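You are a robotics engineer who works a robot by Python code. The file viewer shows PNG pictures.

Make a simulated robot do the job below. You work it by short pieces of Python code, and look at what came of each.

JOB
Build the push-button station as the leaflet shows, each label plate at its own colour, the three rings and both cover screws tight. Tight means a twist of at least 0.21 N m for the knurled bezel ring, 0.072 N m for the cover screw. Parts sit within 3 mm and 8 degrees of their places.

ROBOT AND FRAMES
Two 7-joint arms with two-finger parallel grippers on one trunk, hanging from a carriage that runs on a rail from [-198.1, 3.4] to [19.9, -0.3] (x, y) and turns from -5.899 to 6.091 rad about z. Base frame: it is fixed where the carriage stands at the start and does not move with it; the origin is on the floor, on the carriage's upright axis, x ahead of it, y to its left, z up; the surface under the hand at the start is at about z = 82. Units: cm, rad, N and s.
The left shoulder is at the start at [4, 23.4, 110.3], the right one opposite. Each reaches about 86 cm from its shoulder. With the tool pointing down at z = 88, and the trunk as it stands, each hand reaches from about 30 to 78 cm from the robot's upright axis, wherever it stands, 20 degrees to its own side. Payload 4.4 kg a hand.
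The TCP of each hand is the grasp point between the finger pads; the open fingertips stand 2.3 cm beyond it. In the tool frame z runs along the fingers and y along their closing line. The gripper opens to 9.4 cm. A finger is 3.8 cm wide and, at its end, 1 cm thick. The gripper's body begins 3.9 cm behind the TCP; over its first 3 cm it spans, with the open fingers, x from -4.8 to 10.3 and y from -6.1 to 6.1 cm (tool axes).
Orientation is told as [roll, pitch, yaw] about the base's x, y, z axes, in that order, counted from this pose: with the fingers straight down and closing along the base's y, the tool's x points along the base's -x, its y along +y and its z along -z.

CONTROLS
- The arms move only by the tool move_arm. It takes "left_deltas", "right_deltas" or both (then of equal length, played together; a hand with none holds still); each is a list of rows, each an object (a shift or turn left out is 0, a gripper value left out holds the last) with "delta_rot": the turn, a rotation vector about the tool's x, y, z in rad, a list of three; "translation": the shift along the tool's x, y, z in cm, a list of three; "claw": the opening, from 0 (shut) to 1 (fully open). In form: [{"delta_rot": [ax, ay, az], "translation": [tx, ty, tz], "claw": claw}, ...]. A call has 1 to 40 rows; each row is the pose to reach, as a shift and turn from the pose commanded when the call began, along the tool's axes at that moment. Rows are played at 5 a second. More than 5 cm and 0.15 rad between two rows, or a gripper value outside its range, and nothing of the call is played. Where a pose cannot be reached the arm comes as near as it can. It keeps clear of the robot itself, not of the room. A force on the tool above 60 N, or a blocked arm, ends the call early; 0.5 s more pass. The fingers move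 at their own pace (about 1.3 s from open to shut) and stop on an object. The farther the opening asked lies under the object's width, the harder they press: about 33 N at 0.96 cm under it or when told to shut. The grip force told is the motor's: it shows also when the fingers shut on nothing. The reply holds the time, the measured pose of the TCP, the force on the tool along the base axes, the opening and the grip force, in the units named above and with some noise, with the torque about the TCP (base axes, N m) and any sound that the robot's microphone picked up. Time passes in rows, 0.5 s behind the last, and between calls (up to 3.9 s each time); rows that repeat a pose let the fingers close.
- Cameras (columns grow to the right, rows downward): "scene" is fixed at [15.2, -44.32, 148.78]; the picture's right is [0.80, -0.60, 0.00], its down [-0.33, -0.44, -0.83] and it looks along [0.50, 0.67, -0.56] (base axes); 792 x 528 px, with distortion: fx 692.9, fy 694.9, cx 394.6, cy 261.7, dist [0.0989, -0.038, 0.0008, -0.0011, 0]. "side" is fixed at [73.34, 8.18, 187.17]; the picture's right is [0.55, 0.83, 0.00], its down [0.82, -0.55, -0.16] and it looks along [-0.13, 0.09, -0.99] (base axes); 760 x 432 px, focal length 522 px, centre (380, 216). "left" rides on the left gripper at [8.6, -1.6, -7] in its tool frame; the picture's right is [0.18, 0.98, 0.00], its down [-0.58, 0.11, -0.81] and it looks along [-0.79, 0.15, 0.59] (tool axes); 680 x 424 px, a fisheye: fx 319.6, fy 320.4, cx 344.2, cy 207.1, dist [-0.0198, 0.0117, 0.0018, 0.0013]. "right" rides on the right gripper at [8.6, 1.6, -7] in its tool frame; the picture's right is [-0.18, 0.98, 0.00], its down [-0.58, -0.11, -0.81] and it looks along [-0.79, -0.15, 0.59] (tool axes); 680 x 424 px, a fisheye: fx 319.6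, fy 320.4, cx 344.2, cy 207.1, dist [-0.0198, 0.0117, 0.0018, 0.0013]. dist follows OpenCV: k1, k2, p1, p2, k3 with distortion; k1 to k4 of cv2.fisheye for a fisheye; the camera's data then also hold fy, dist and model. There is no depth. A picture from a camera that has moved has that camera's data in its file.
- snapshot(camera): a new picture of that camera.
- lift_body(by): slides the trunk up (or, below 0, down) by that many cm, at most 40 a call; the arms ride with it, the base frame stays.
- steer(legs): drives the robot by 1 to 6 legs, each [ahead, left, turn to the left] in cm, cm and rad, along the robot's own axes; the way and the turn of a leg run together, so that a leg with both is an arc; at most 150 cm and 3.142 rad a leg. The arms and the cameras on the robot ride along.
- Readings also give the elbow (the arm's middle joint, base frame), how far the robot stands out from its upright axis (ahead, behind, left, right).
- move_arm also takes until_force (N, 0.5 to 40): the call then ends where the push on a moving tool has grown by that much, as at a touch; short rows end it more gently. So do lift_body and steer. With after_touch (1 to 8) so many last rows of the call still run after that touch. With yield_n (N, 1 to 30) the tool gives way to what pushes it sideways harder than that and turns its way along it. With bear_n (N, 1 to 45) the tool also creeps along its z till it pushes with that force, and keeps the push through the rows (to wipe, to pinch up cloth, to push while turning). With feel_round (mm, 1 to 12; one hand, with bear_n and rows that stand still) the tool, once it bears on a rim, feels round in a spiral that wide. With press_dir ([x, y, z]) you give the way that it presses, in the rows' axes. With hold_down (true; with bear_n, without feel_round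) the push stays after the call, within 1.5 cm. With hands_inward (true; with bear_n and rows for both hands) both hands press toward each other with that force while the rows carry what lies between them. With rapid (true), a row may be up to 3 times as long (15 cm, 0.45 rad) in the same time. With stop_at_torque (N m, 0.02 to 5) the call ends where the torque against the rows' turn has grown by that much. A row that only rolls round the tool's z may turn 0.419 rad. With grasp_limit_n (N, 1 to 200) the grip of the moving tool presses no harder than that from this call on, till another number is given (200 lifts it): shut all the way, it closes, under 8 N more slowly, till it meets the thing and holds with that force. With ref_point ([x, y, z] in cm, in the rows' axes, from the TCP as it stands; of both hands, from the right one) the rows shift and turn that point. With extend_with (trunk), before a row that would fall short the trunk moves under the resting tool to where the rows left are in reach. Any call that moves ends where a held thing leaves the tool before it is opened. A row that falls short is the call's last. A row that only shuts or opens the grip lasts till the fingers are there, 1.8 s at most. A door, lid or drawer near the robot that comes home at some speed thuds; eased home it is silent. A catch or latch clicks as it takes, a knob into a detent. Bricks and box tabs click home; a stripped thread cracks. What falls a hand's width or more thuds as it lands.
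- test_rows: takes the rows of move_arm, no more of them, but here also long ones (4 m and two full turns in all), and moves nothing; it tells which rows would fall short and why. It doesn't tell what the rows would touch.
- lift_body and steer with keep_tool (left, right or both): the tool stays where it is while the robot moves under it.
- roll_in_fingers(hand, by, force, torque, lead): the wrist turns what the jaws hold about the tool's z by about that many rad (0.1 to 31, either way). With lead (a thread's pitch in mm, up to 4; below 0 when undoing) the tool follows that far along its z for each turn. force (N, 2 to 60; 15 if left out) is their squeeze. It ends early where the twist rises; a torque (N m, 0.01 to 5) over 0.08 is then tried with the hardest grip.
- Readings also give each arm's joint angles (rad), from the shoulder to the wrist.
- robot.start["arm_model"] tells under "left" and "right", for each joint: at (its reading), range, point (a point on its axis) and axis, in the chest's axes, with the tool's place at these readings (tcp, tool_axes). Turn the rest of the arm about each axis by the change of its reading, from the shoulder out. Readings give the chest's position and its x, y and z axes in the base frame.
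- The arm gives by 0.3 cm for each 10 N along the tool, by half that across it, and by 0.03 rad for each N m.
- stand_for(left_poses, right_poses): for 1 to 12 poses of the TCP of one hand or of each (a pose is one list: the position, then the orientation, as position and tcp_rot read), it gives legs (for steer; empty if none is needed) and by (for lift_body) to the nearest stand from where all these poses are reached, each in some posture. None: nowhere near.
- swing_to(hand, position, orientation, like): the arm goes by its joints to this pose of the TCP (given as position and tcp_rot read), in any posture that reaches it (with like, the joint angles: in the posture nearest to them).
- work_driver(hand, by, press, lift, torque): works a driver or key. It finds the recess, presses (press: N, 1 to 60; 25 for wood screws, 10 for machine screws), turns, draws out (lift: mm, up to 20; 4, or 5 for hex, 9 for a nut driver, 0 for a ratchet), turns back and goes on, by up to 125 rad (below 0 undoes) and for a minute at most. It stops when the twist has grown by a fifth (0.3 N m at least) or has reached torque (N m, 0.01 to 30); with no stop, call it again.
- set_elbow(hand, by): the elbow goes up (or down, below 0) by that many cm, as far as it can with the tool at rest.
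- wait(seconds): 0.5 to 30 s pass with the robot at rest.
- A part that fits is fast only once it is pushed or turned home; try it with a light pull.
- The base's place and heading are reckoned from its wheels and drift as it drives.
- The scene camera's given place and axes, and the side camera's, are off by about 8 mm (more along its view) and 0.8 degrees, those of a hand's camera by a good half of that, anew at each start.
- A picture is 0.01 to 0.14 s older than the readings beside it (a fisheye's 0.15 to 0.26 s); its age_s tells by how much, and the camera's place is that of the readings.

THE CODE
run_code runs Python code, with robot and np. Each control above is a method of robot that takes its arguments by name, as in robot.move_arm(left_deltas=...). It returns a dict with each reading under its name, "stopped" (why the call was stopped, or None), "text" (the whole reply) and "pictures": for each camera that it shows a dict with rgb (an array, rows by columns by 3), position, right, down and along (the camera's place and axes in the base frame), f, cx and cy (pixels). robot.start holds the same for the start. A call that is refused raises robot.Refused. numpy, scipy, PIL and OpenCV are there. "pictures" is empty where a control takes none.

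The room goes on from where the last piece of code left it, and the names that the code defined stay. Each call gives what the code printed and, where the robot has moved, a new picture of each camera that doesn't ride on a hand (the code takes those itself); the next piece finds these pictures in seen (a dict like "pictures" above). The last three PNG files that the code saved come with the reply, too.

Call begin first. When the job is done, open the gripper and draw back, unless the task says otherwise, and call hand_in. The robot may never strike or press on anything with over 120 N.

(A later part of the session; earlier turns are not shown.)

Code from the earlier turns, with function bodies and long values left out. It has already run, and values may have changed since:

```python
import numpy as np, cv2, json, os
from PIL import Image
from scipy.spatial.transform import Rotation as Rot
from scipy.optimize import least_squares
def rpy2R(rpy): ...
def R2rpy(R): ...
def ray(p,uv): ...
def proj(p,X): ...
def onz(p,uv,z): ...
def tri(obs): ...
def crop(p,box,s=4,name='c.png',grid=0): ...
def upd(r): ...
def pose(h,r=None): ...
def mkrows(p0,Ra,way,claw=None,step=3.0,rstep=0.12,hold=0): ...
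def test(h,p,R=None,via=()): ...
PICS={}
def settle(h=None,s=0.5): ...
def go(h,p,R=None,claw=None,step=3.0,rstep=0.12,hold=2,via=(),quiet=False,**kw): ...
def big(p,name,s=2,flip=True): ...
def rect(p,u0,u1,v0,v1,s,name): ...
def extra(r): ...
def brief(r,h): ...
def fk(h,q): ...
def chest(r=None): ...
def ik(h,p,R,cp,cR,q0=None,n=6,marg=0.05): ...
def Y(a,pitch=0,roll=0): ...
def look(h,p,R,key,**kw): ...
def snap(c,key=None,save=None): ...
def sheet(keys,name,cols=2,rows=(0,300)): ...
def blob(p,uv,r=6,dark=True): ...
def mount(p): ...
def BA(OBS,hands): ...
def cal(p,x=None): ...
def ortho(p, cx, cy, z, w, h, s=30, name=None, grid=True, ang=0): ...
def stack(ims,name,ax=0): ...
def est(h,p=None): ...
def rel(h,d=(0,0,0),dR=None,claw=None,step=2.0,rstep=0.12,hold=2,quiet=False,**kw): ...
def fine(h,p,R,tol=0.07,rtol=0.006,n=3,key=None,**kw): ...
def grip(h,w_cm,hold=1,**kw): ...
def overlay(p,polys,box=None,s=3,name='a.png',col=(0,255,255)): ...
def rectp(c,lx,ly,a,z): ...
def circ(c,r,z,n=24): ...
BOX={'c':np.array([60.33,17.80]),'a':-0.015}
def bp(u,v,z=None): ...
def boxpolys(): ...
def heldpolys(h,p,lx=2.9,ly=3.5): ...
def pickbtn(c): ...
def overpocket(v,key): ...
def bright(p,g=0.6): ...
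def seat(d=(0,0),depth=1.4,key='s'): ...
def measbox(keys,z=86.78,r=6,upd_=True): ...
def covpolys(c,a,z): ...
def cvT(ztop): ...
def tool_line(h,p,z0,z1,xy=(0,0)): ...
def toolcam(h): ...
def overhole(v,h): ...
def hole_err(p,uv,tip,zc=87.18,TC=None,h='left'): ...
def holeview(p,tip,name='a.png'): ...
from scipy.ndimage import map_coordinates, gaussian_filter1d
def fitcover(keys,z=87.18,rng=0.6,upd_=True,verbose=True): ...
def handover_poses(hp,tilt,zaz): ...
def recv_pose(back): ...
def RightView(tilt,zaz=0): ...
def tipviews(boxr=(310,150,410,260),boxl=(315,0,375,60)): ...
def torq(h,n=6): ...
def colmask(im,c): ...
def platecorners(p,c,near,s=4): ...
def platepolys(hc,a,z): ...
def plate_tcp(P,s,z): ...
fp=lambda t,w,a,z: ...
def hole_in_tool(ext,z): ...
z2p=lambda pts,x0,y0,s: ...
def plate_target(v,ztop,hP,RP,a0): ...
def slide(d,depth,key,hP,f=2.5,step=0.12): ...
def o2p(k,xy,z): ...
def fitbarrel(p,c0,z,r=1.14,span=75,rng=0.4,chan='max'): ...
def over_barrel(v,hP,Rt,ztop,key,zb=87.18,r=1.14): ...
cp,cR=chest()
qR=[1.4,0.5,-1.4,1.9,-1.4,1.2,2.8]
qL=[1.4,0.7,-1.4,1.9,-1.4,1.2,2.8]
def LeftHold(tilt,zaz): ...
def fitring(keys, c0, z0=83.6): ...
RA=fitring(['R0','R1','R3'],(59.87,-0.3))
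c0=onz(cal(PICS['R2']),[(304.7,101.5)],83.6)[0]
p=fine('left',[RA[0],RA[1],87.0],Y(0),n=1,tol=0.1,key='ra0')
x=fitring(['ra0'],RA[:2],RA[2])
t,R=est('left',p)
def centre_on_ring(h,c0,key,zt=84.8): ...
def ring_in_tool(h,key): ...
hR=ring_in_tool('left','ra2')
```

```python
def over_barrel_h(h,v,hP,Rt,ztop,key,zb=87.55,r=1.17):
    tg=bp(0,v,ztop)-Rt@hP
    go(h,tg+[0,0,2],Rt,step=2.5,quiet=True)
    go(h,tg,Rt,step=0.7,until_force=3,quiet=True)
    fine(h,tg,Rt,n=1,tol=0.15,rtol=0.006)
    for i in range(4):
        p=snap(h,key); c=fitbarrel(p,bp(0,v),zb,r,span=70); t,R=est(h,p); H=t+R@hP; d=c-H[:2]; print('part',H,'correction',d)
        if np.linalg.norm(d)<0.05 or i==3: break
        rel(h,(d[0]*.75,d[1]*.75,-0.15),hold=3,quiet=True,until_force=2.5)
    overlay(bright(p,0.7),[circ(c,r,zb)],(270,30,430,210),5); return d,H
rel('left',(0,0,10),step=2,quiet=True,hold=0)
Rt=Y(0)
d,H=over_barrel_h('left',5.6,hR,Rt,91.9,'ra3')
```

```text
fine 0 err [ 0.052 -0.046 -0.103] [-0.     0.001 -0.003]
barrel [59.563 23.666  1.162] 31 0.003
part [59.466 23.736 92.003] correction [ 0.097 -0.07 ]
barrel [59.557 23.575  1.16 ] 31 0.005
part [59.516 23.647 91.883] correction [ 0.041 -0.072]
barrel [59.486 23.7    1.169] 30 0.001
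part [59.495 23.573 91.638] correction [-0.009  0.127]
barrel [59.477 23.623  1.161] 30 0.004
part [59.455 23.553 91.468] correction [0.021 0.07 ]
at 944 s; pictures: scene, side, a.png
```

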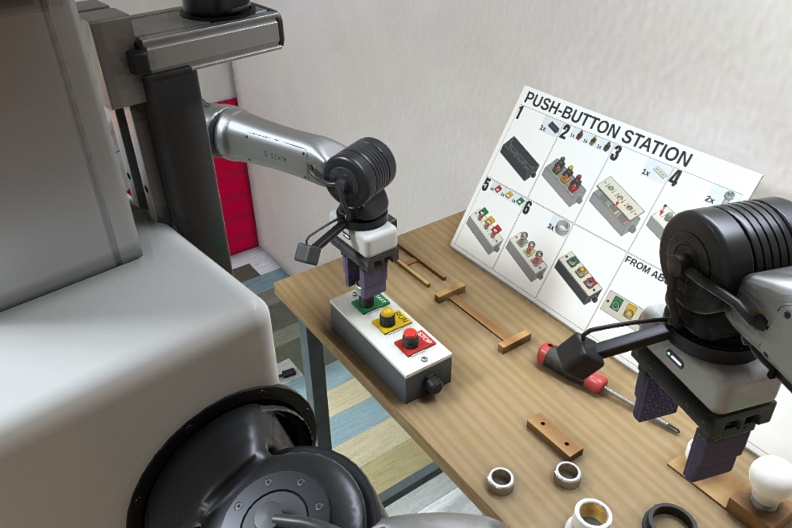

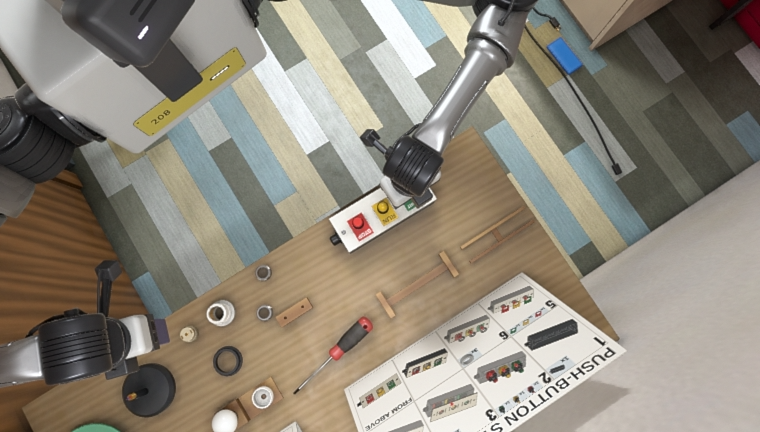

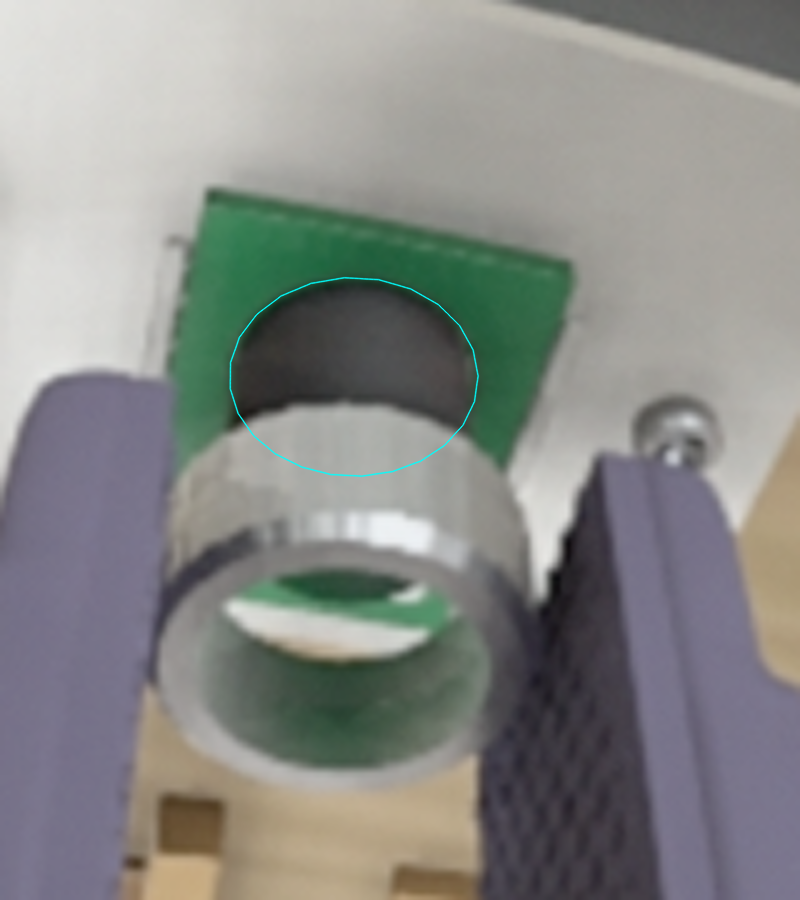

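```python
def slide_h(h,d,depth,key,hP,f=3,step=0.1):
    p0,Ra=pose(h); d=np.r_[d,0]
    r=go(h,p0+d+[0,0,-depth],Ra,via=[(p0+d+[0,0,-0.02],Ra)],step=step,until_force=f,hold=0)
    p=snap(h,key); t,R=est(h,p); print('ring top at',t+R@hP,'bottom',(t+R@hP)[2]-1.57)
    overlay(bright(p,0.7),[],(260,70,430,220),5); return p
p=slide_h('left',d*0.6,2.5,'ra4',hR)
```

```text
t=948.4 left p=[59.42, 23.63, 90.82] rot=[0.0, 0.0, 0.002] F=[-0.2, -0.8, 0.3] T=[-0.05, 0.07, 0.01] w=2.96 g=15.6
   >> left joints allow a turn about the tool's z of: [1.047, -5.061] | stopped in row 21 (left hand): the force on the tool changed by as much as was asked; the commanded pose now lies on the row's line, as far along as the tool got
ring top at [59.478 23.696 89.56 ] bottom 87.99037946785765
at 948 s; pictures: scene, side, a.png
```

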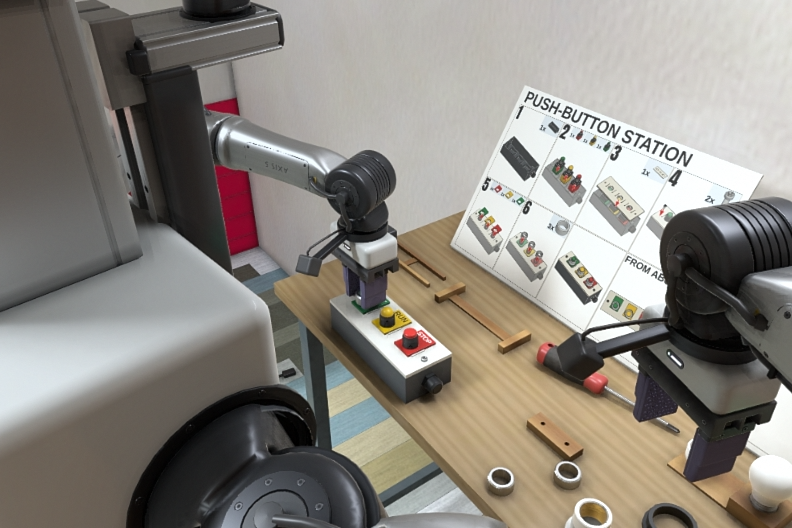

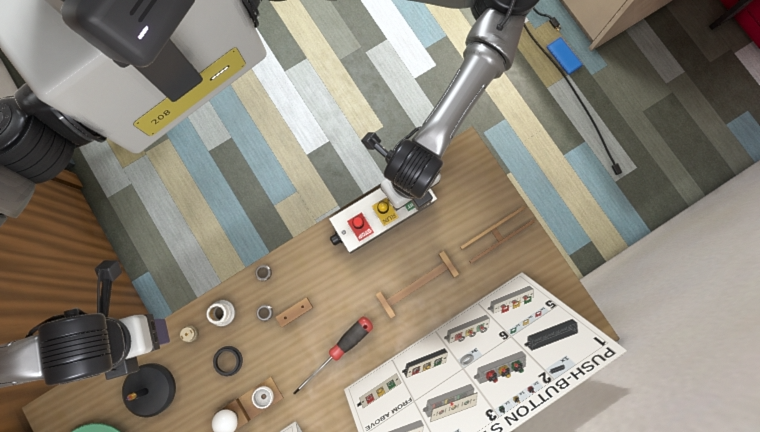

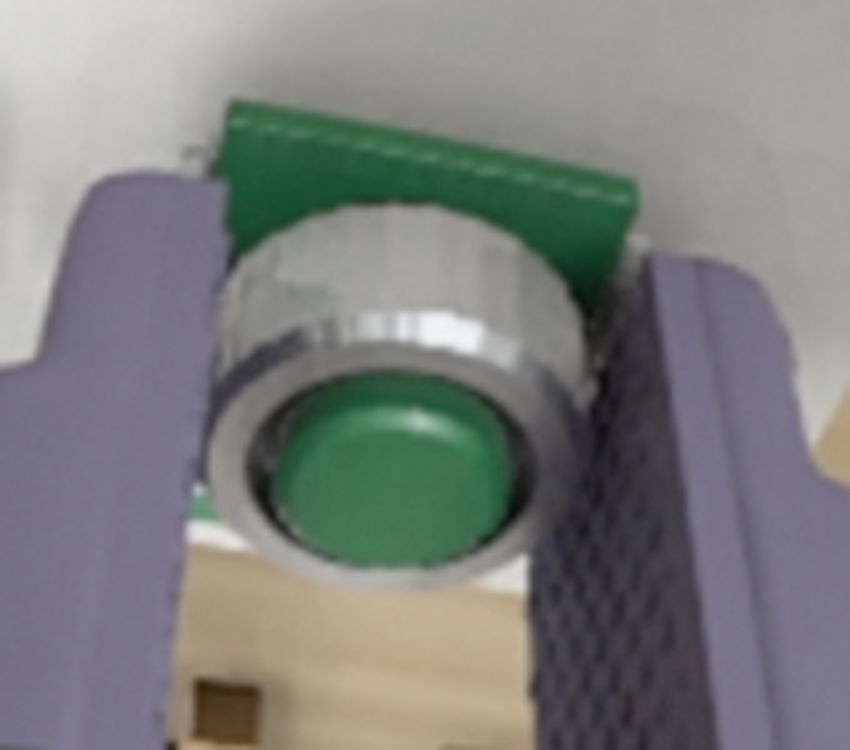

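```python
go('right',[60,-16,102],Y(-2.2),rstep=0.14,quiet=True,hold=0,claw=0.42)
go('right',[61,-10,101],Y(-4.2),rstep=0.14,quiet=True,hold=0)
Rw=RightView(0.55,0.15)
go('right',[60,-2,94],Rw,rstep=0.1)
tw=bp(0,-13.5,85.7)
test('right',tw,Rw,via=[(tw+[0.3,-1.5,3],Rw)])
go('right',tw+[0.3,-1.5,3],Rw,step=1.5,until_force=4)
p=snap('right','rw0')
gl=[[bp(u,v,84.4) for u,v in((0.95,-10),(0.95,-12.5),(-0.95,-12.5),(-0.95,-10))]]
overlay(p,gl+[tool_line('right',p,0,5)],(200,60,500,280),4);
```

```text
t=956.9 right p=[59.95, -1.86, 94.07] rot=[0.001, -0.547, 1.725] F=[0.0, 0.4, 0.4] T=[0.04, 0.01, -0.03] w=3.98 g=0.1 mF=[-0.19, 0.59, 0.04]
   >> right joints allow a turn about the tool's z of: [0.0, -5.76]
every row is in reach
t=960.4 right p=[59.32, 2.76, 88.64] rot=[-0.004, -0.551, 1.721] F=[1.3, -0.2, 0.8] T=[-0.01, -0.02, -0.03] w=3.98 g=0.0 mF=[0.25, -0.15, -0.34]
   >> right joints allow a turn about the tool's z of: [0.0, -5.934]
at 960 s; pictures: scene, side, a.png
```

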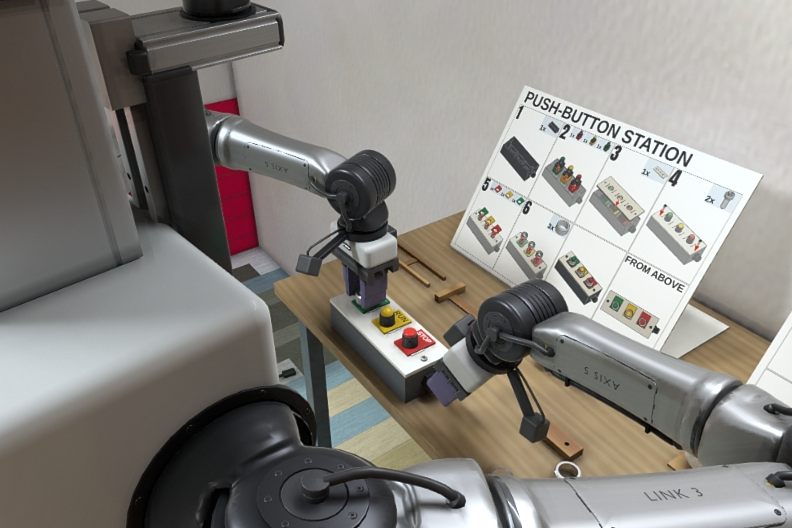

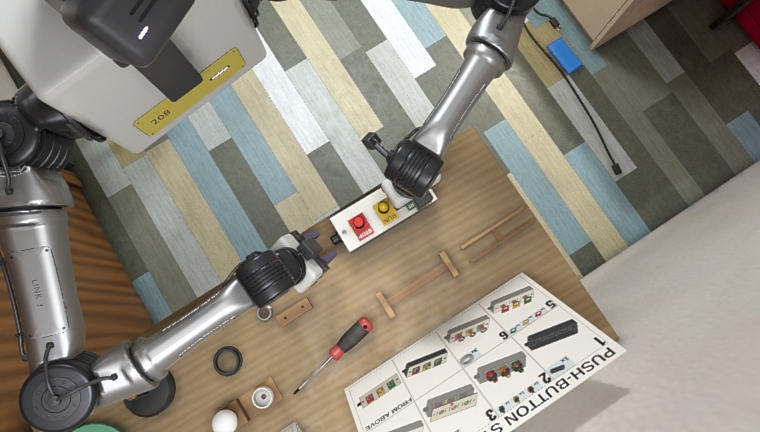

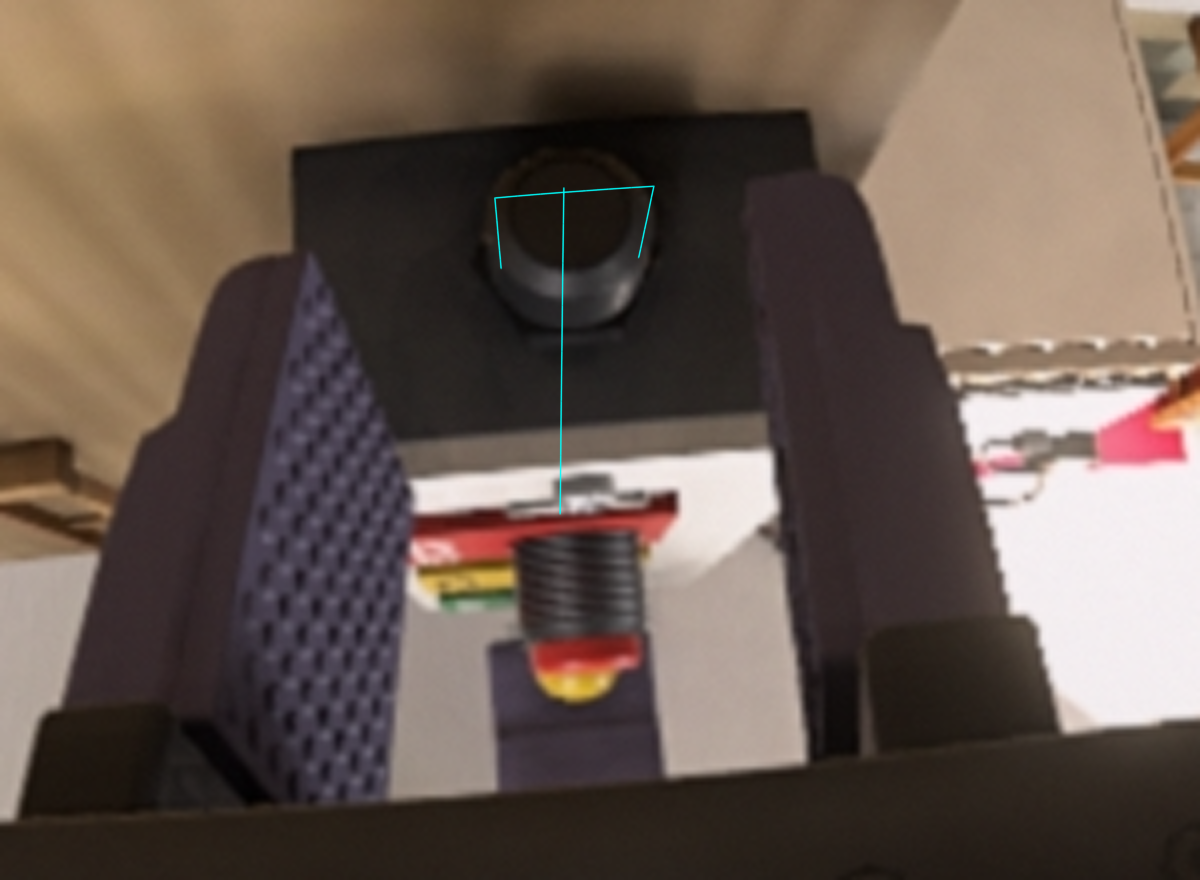

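```python
tw=np.r_[bp(0,-11.5)+2.0*np.array([0.15,-0.99]),85.75]
go('right',tw,Rw,step=0.5,until_force=3)
fine('right',tw,Rw,n=1,tol=0.15,rtol=0.02,until_force=3)
r=grip('right',2.55); brief(r,'left')
p=snap('right','rw1'); a=overlay(bright(p,0.6),[],(240,80,460,260),3,None)
z0=est('left')[0]
r=upd(robot.roll_in_fingers(hand='left',by=8,force=15,torque=0.07,lead=1.5)); brief(r,'left'); brief(r,'right')
print(z0,est('left')[0])
p=snap('left','ra5'); b=overlay(bright(p,0.7),[],(230,60,450,240),3,None); stack([a,b],'a.png',1)
```

```text
t=962.4 right p=[59.11, 4.94, 85.86] rot=[-0.004, -0.551, 1.721] F=[-0.2, -0.4, 0.0] T=[0.0, -0.01, 0.04] w=3.98 g=0.1 mF=[0.06, 0.12, 0.17]
   >> right joints allow a turn about the tool's z of: [0.0, -6.109]
fine 1 err [ 0.045 -0.059 -0.142] [-0.002  0.003  0.002]
t=964.4 right p=[59.16, 4.62, 85.82] rot=[-0.004, -0.551, 1.721] F=[-0.5, -0.5, -0.3] T=[0.01, 0.0, -0.02] w=2.58 g=0.1 mF=[-0.14, 0.08, -0.09]
   >> right joints allow a turn about the tool's z of: [0.0, -6.109]
t=964.4 left p=[59.41, 23.83, 90.83] rot=[0.001, -0.002, 0.002] F=[0.0, 0.9, -0.1] T=[0.05, -0.02, 0.02] w=2.96 g=15.5 mF=[-0.31, 0.13, -0.1]
   >> right joints allow a turn about the tool's z of: [0.0, -6.109]
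t=1002.9 left p=[59.52, 23.81, 90.6] rot=[0.012, 0.008, 1.421] F=[-0.3, 0.2, -0.4] T=[0.02, -0.03, 0.03] w=4.57 g=0.1 mF=[0.17, 0.05, -0.18]
   >> fingers rolled: 7.994 | strokes: 4
t=1002.9 right p=[59.16, 4.62, 85.82] rot=[-0.004, -0.551, 1.721] F=[-0.3, 0.7, -0.1] T=[0.01, 0.0, 0.02] w=2.58 g=0.1 mF=[-0.13, -0.05, 0.2]
   >> fingers rolled: 7.994 | strokes: 4
[59.447 23.785 90.835] [59.489 23.718 90.619]
at 1003 s; pictures: scene, side, a.png
```

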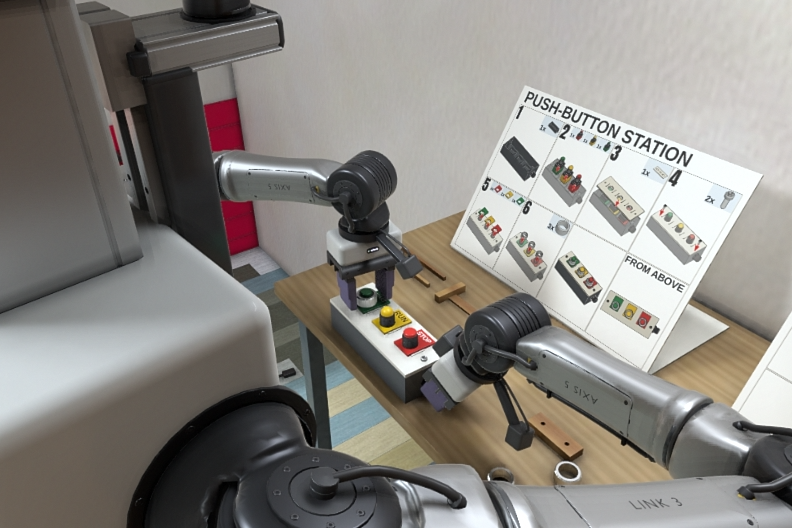

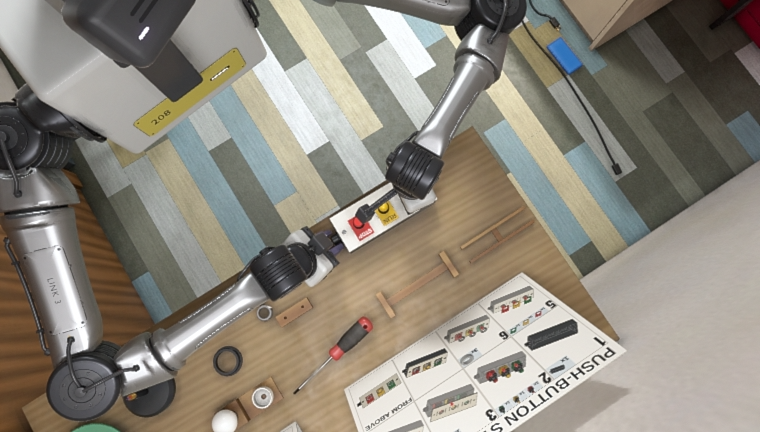

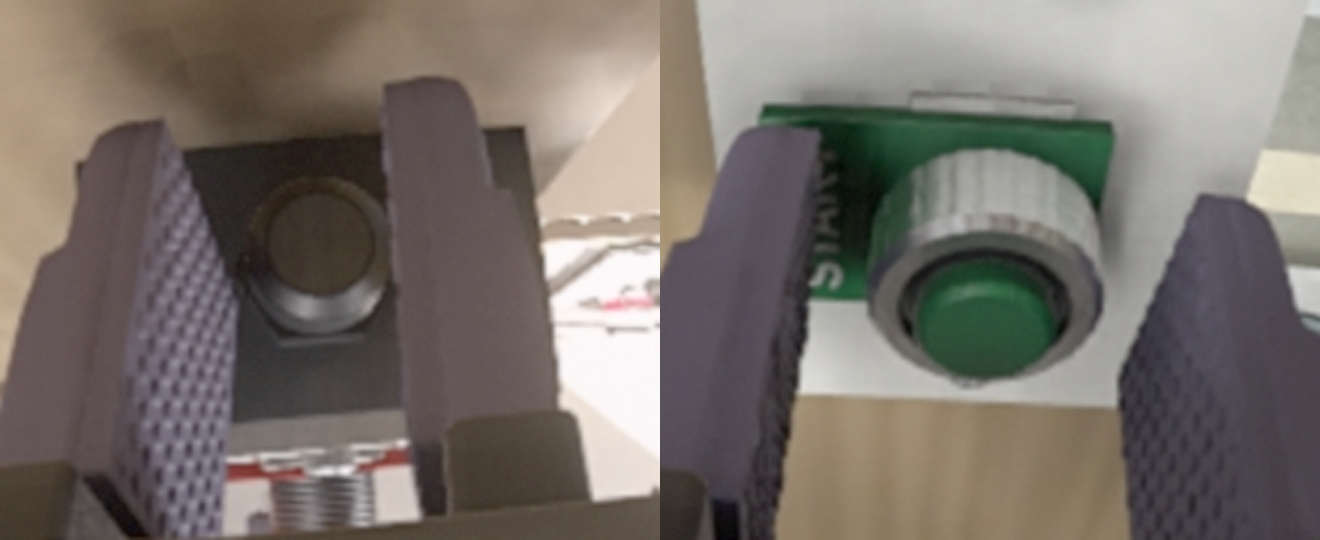

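```python
r=upd(robot.roll_in_fingers(hand='left',by=18,force=15,torque=0.33,lead=1.5)); brief(r,'left'); brief(r,'right')
print(est('left')[0])
p=snap('right','rw1'); a=overlay(bright(p,0.6),[],(240,80,460,260),3,None)
p=snap('left','ra5'); b=overlay(bright(p,0.7),[],(230,60,450,240),3,None); stack([a,b],'a.png',1)
```

```text
t=1066.9 left p=[59.65, 23.88, 90.25] rot=[-0.012, 0.009, -0.675] F=[-0.1, 0.2, 0.3] T=[-0.02, -0.02, 0.02] w=4.63 g=0.0 mF=[0.21, 0.63, -0.01]
   >> fingers rolled: 17.802 | strokes: 7
t=1066.9 right p=[59.14, 4.6, 85.84] rot=[-0.002, -0.551, 1.721] F=[-0.4, -0.4, 0.8] T=[0.02, 0.06, 0.05] w=2.59 g=0.1 mF=[-1.0, -0.63, 0.98]
   >> fingers rolled: 17.802 | strokes: 7
[59.595 23.919 90.255]
at 1067 s; pictures: scene, side, a.png
```

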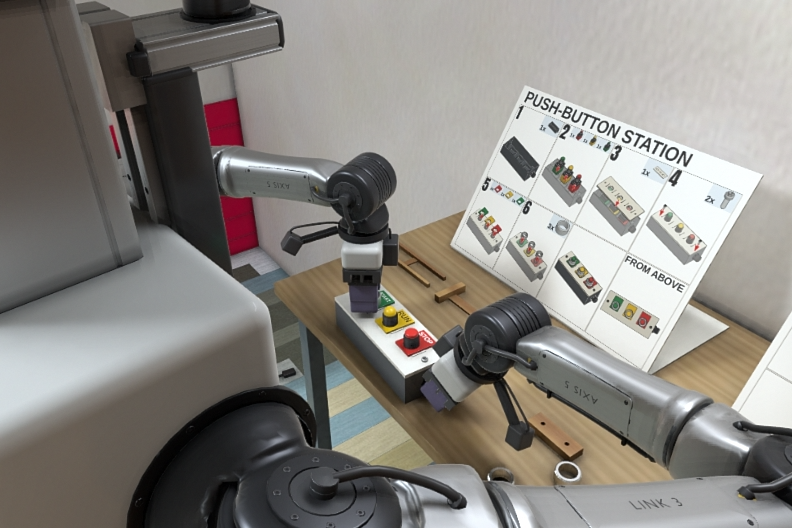

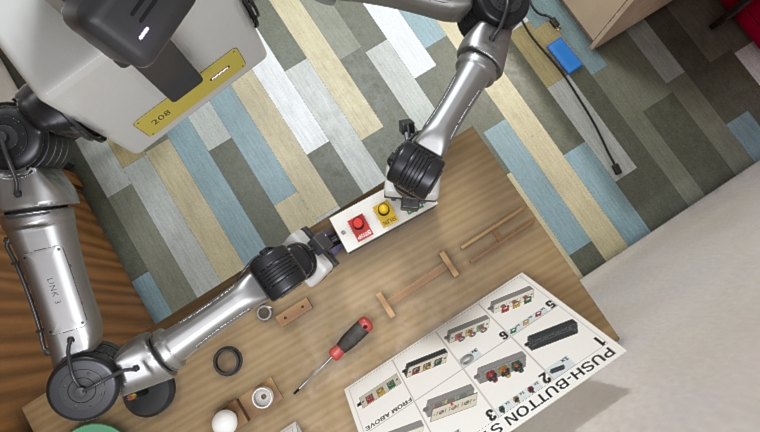

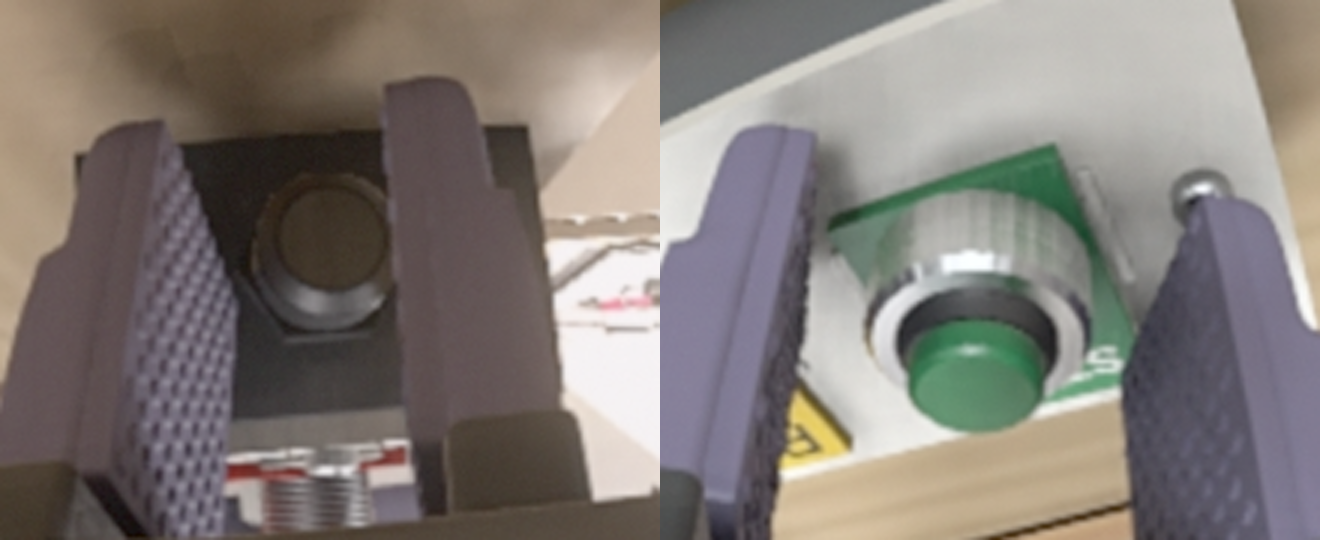

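```python
def ring_here(h,key,zt=89.12):
    p=snap(h,key); t,R=est(h,p); x=fitring([key],t[:2],zt); X=onz(cal(p),proj(cal(p),[x[:3]]),zt)[0]
    return X,t,R,p
grip('left',3.9)
t,R=pose('left')
go('left',t,Y(0.9),rstep=0.14,hold=3,quiet=True)
X,t,R,p=ring_here('left','ra6'); print(X,t)
overlay(bright(p,0.7),[circ(X,1.11,X[2]),circ(X,1.5,87.55),tool_line('left',p,1.2,2.8)],(260,70,430,220),5);
```

```text
t=1067.9 left p=[59.63, 23.87, 90.24] rot=[-0.012, 0.009, -0.675] F=[-0.5, 0.0, -0.3] T=[0.0, -0.03, -0.01] w=3.91 g=0.0 mF=[-0.32, -0.4, -0.02]
   >> left joints allow a turn about the tool's z of: [0.349, -5.76]
[55.371 16.242 97.545  0.114] 4 0.0
[ 4425.287 12297.815    89.12 ] [59.581 23.809 90.291]
at 1071 s; pictures: scene, side, a.png
```

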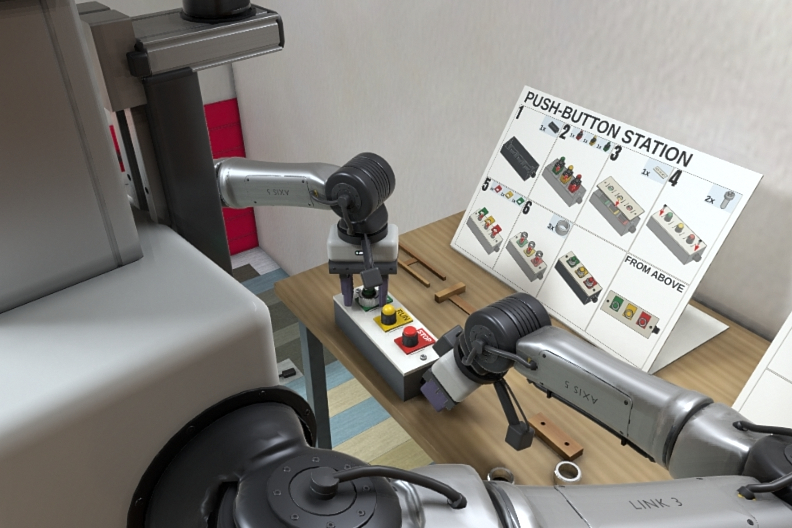

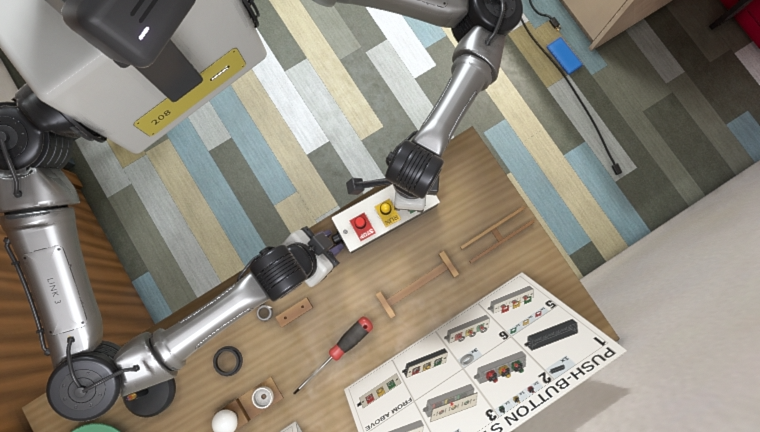

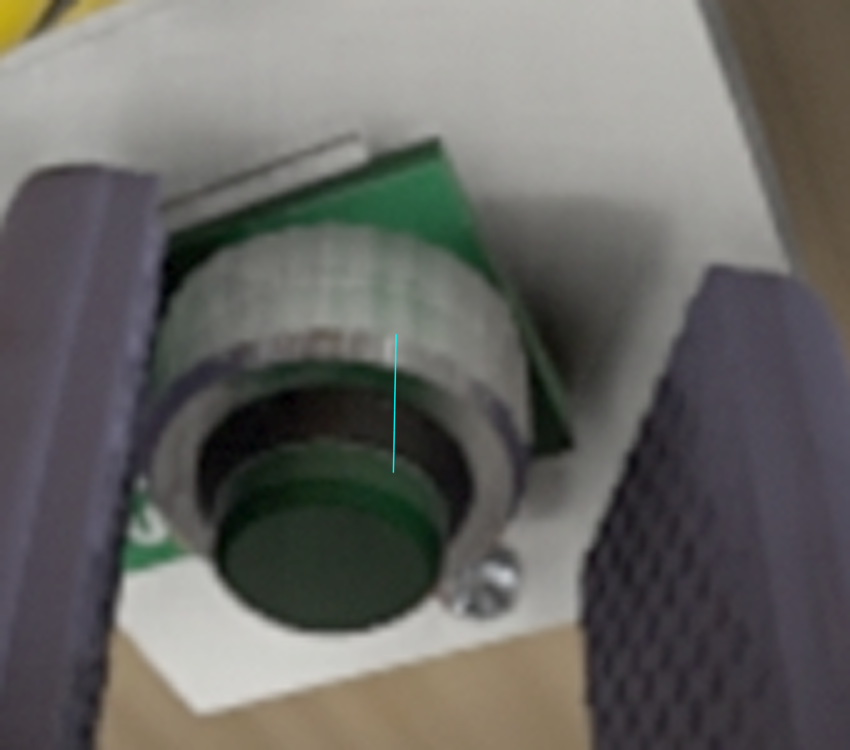

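```python
p=snap('left','g1'); t,R=est('left',p); print(t,Rot.from_matrix(R).as_euler('xyz'))
print(robot.wait(seconds=0.5)['text'])
Image.fromarray(p['rgb']).save('b.png')
overlay(bright(p,0.7),[circ((59.95,23.5),1.5,89.12),circ((59.95,23.5),1.5,87.55),circ(t,1.5,89.12)],(240,60,450,260),5)
```

```text
[59.581 23.809 90.291] [-3.136  0.    -2.242]
t: 1071.5
left_position: [59.63, 23.83, 90.3]
left_tcp_rot: [-0.005, -0.001, 0.899]
left_wrist_force: [-0.3, -0.5, 0.3]
left_mean force: [0.11, -0.19, 0.34]
left_ft_torque: [0.0, -0.02, -0.04]
left_gripper_width: 3.91
left_grasp_force: 0.6
left_joint angles: [1.086, 0.819, -1.168, 2.119, -1.836, 1.763, -1.138]
left_elbow: [42.36, 51.25, 101.12]
right_position: [59.16, 4.62, 85.83]
right_tcp_rot: [-0.004, -0.551, 1.721]
right_wrist_force: [1.1, -0.3, 0.3]
right_mean force: [-0.17, 0.13, 0.19]
right_ft_torque: [0.02, 0.01, -0.01]
right_gripper_width: 2.58
right_grasp_force: 0.1
right_joint angles: [1.304, 0.534, -1.658, 2.023, -1.812, 0.927, 3.012]
right_elbow: [58.83, -36.3, 103.73]
trunk travel left (down, up): [-42.6, 34.4]
robot x, y, heading: [18.63, -0.34, 0.101]
stands out: [48.6, 9.4, 56.5, 46.3]
chest position: [18.52, -0.26, 112.89]
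chest axes: [[0.9948, 0.1019, 0.0], [-0.1019, 0.9948, 0.0], [0.0, 0.0, 1.0]]
at 1072 s; pictures: scene, side, b.png, a.png
```

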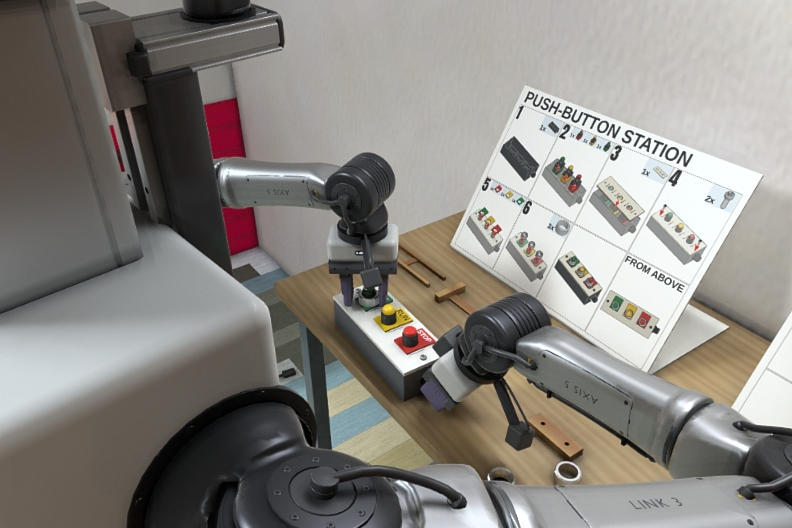

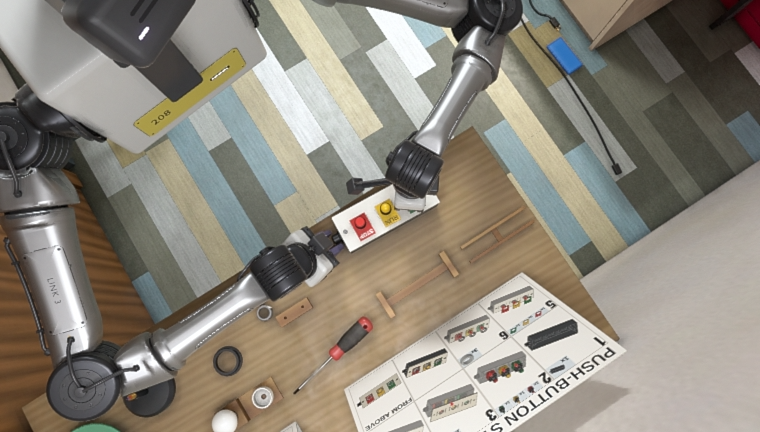

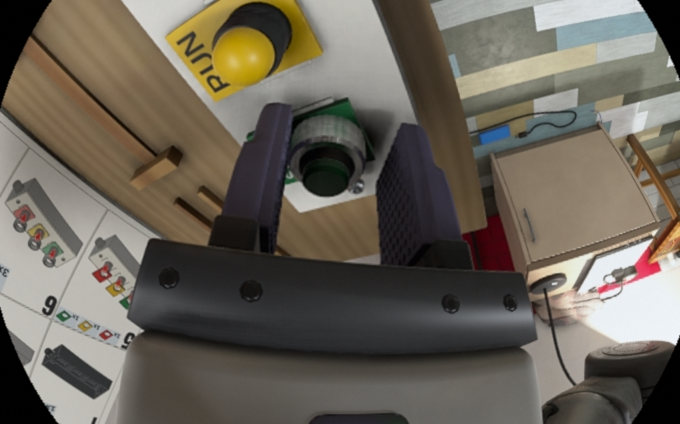

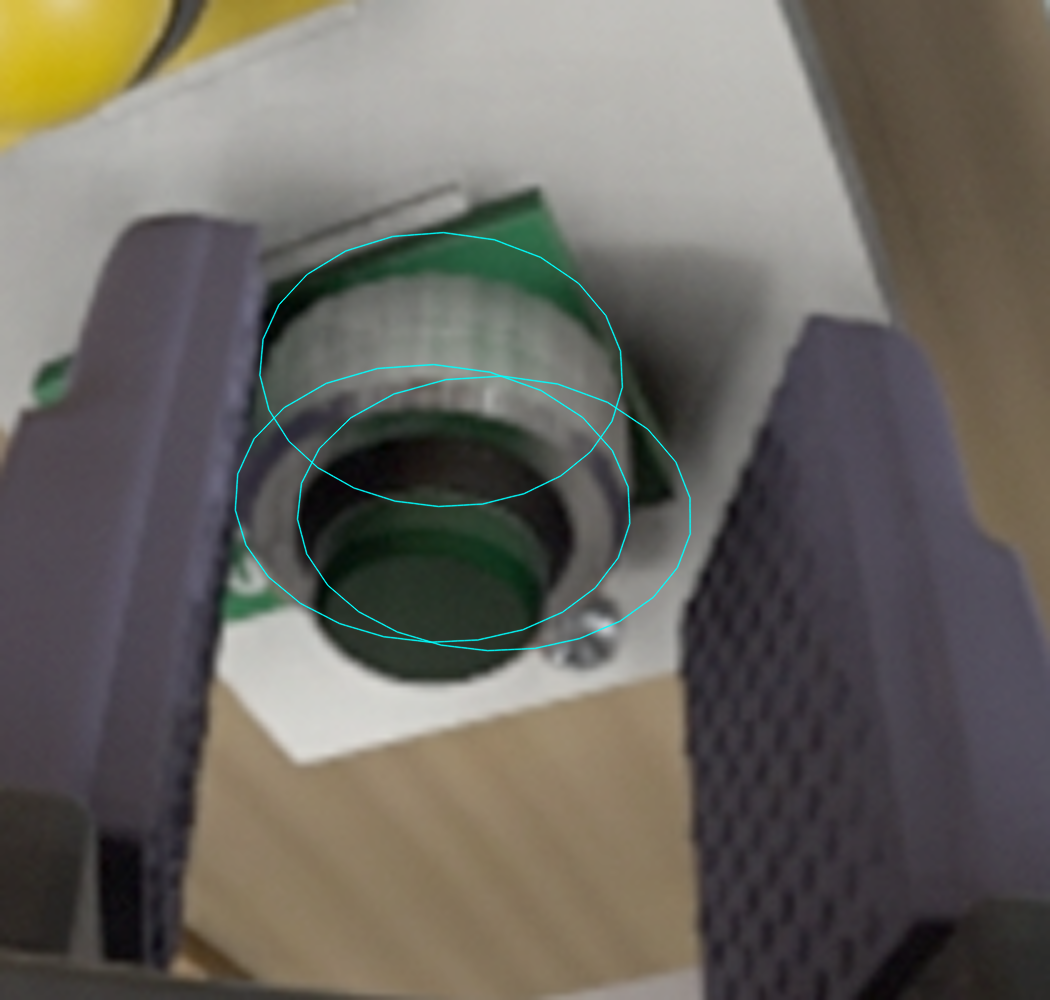

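```python
q=cal(p)
def px(box,s,u,v): return [box[0]+(u+.5)/s-.5, box[1]+(v+.5)/s-.5]
B=(240,60,450,260)
for z in (89.6,89.7,89.8,89.9):
    print(z,onz(q,[px(B,5,432,615)],z)[0])
for z in (87.55,87.7,87.9):
    print('near bottom edge',z,onz(q,[px(B,5,440,272)],z)[0], q['position'])
```

```text
89.6 [60.222 24.031 89.6  ]
89.7 [60.16  23.932 89.7  ]
89.8 [60.099 23.832 89.8  ]
89.9 [60.037 23.733 89.9  ]
near bottom edge 87.55 [59.407 22.527 87.55 ] [55.333 16.134 97.545]
near bottom edge 87.7 [59.345 22.431 87.7  ] [55.333 16.134 97.545]
near bottom edge 87.9 [59.264 22.303 87.9  ] [55.333 16.134 97.545]
at 1072 s; pictures: none, as the robot has not moved
```

```python
rel('left',(0.15,-0.12,0),claw=0.55,hold=3,quiet=True)
rel('left',(0,0,6),step=1.5,quiet=True)
p=look('left',[59,17.5,97],Y(0,0.15),'g2')
fitcover(['g2'])
print(BOX)
ortho(PICS['g2'],*BOX['c'],87.55,22,10,50,'a.png',ang=BOX['a'])
g=bp(0,5.6)
overlay(bright(p,0.8),[circ(g,1.5,89.12),circ(g,1.5,87.55),circ(g,0.8,89.7)],None,2,'b.png')
```

```text
g2 [59.714 18.383 -0.078  0.08   0.074] 102 0.01
{'c': array([59.714, 18.383]), 'a': np.float64(-0.07777981679048425)}
at 1076 s; pictures: scene, side, a.png, b.png
```

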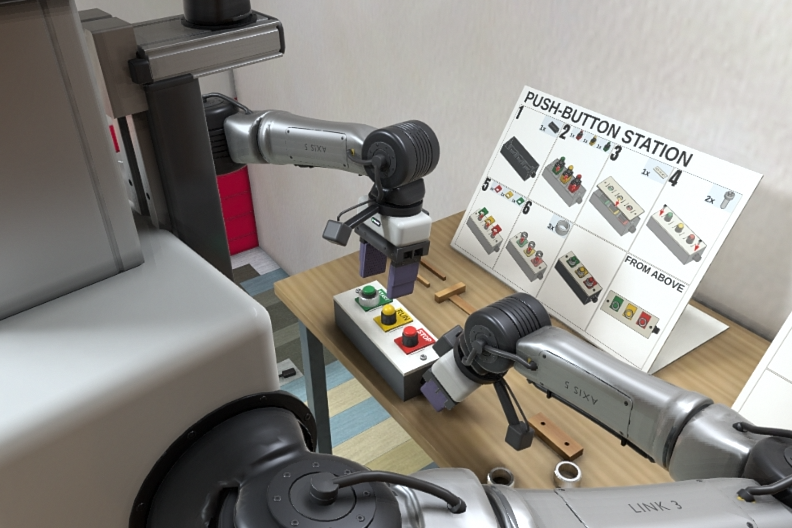

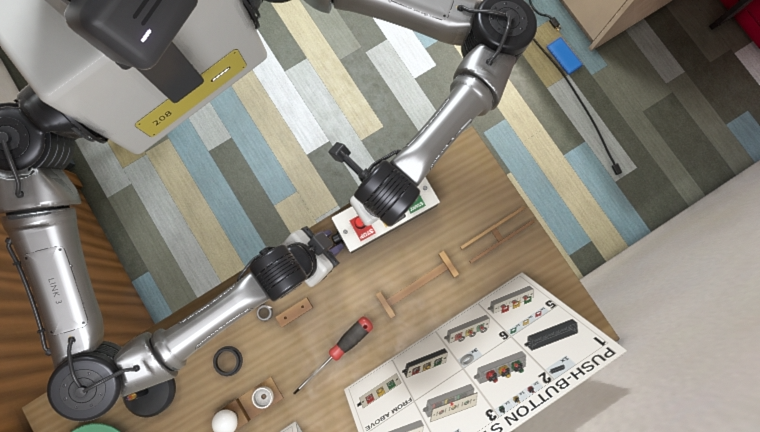

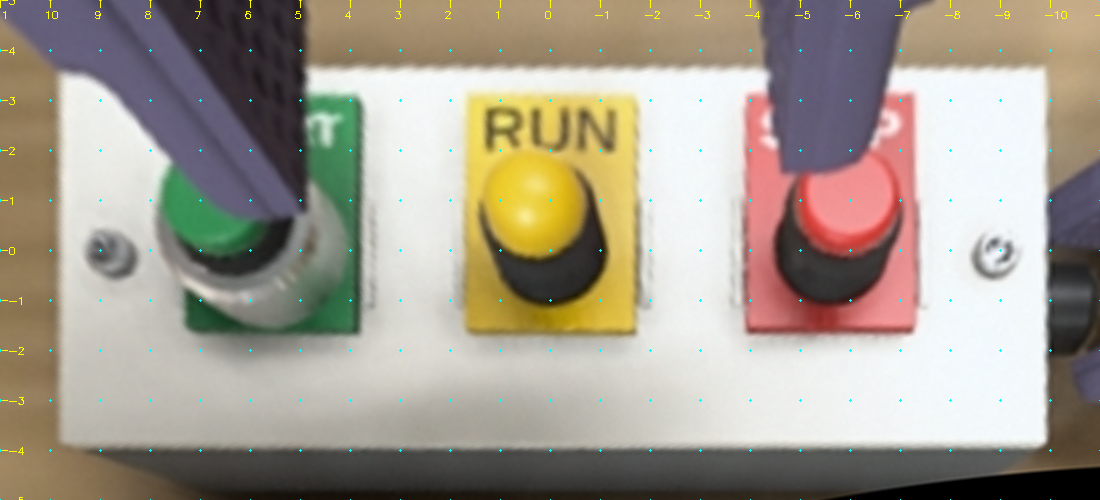

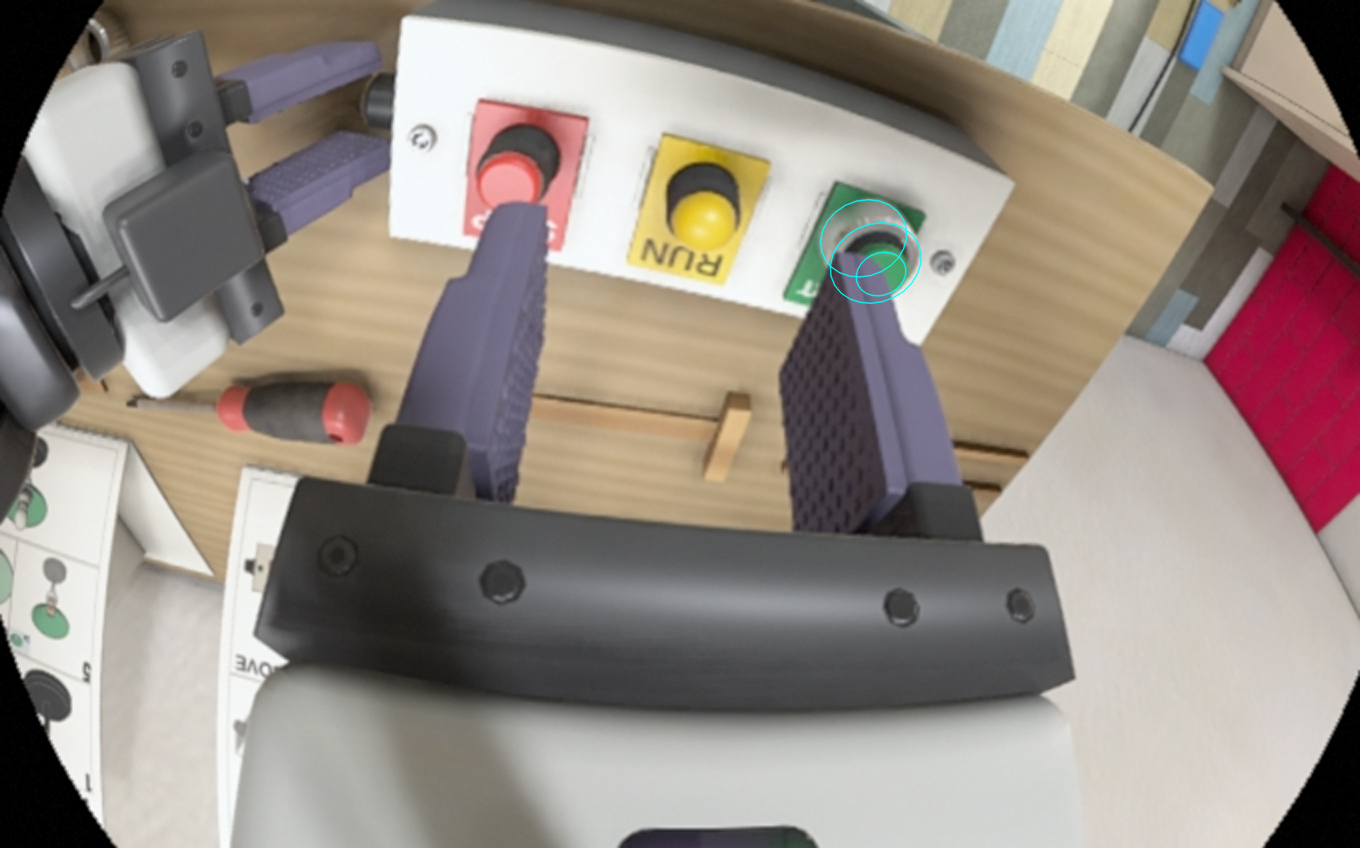

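```python
g=bp(0,5.6); print(g)
Rt=Y(1.0)
go('left',[g[0],g[1],94],Rt,claw=0.45,quiet=True)
go('left',[g[0],g[1],90.15],Rt,step=0.8,until_force=3)
p=fine('left',[g[0],g[1],90.15],Rt,n=2,key='g3',until_force=3)
t,R=est('left',p); print(t)
overlay(bright(p,0.7),[circ(g,1.5,89.12),circ(g,1.5,87.55),circ(g,0.8,89.7),circ(t,0.8,89.7)],(240,60,450,260),5)
```

```text
[60.15  23.966]
t=1080.9 left p=[60.07, 24.27, 90.21] rot=[-0.001, -0.003, 0.998] F=[0.4, -0.5, -0.6] T=[0.01, -0.03, -0.01] w=4.19 g=0.0 mF=[-0.01, -0.2, 0.18]
   >> left joints allow a turn about the tool's z of: [1.92, -4.014]
fine 2 err [ 0.004  0.041 -0.002] [-0.001  0.002  0.002]
[60.146 23.925 90.152]
at 1083 s; pictures: scene, side, a.png
```

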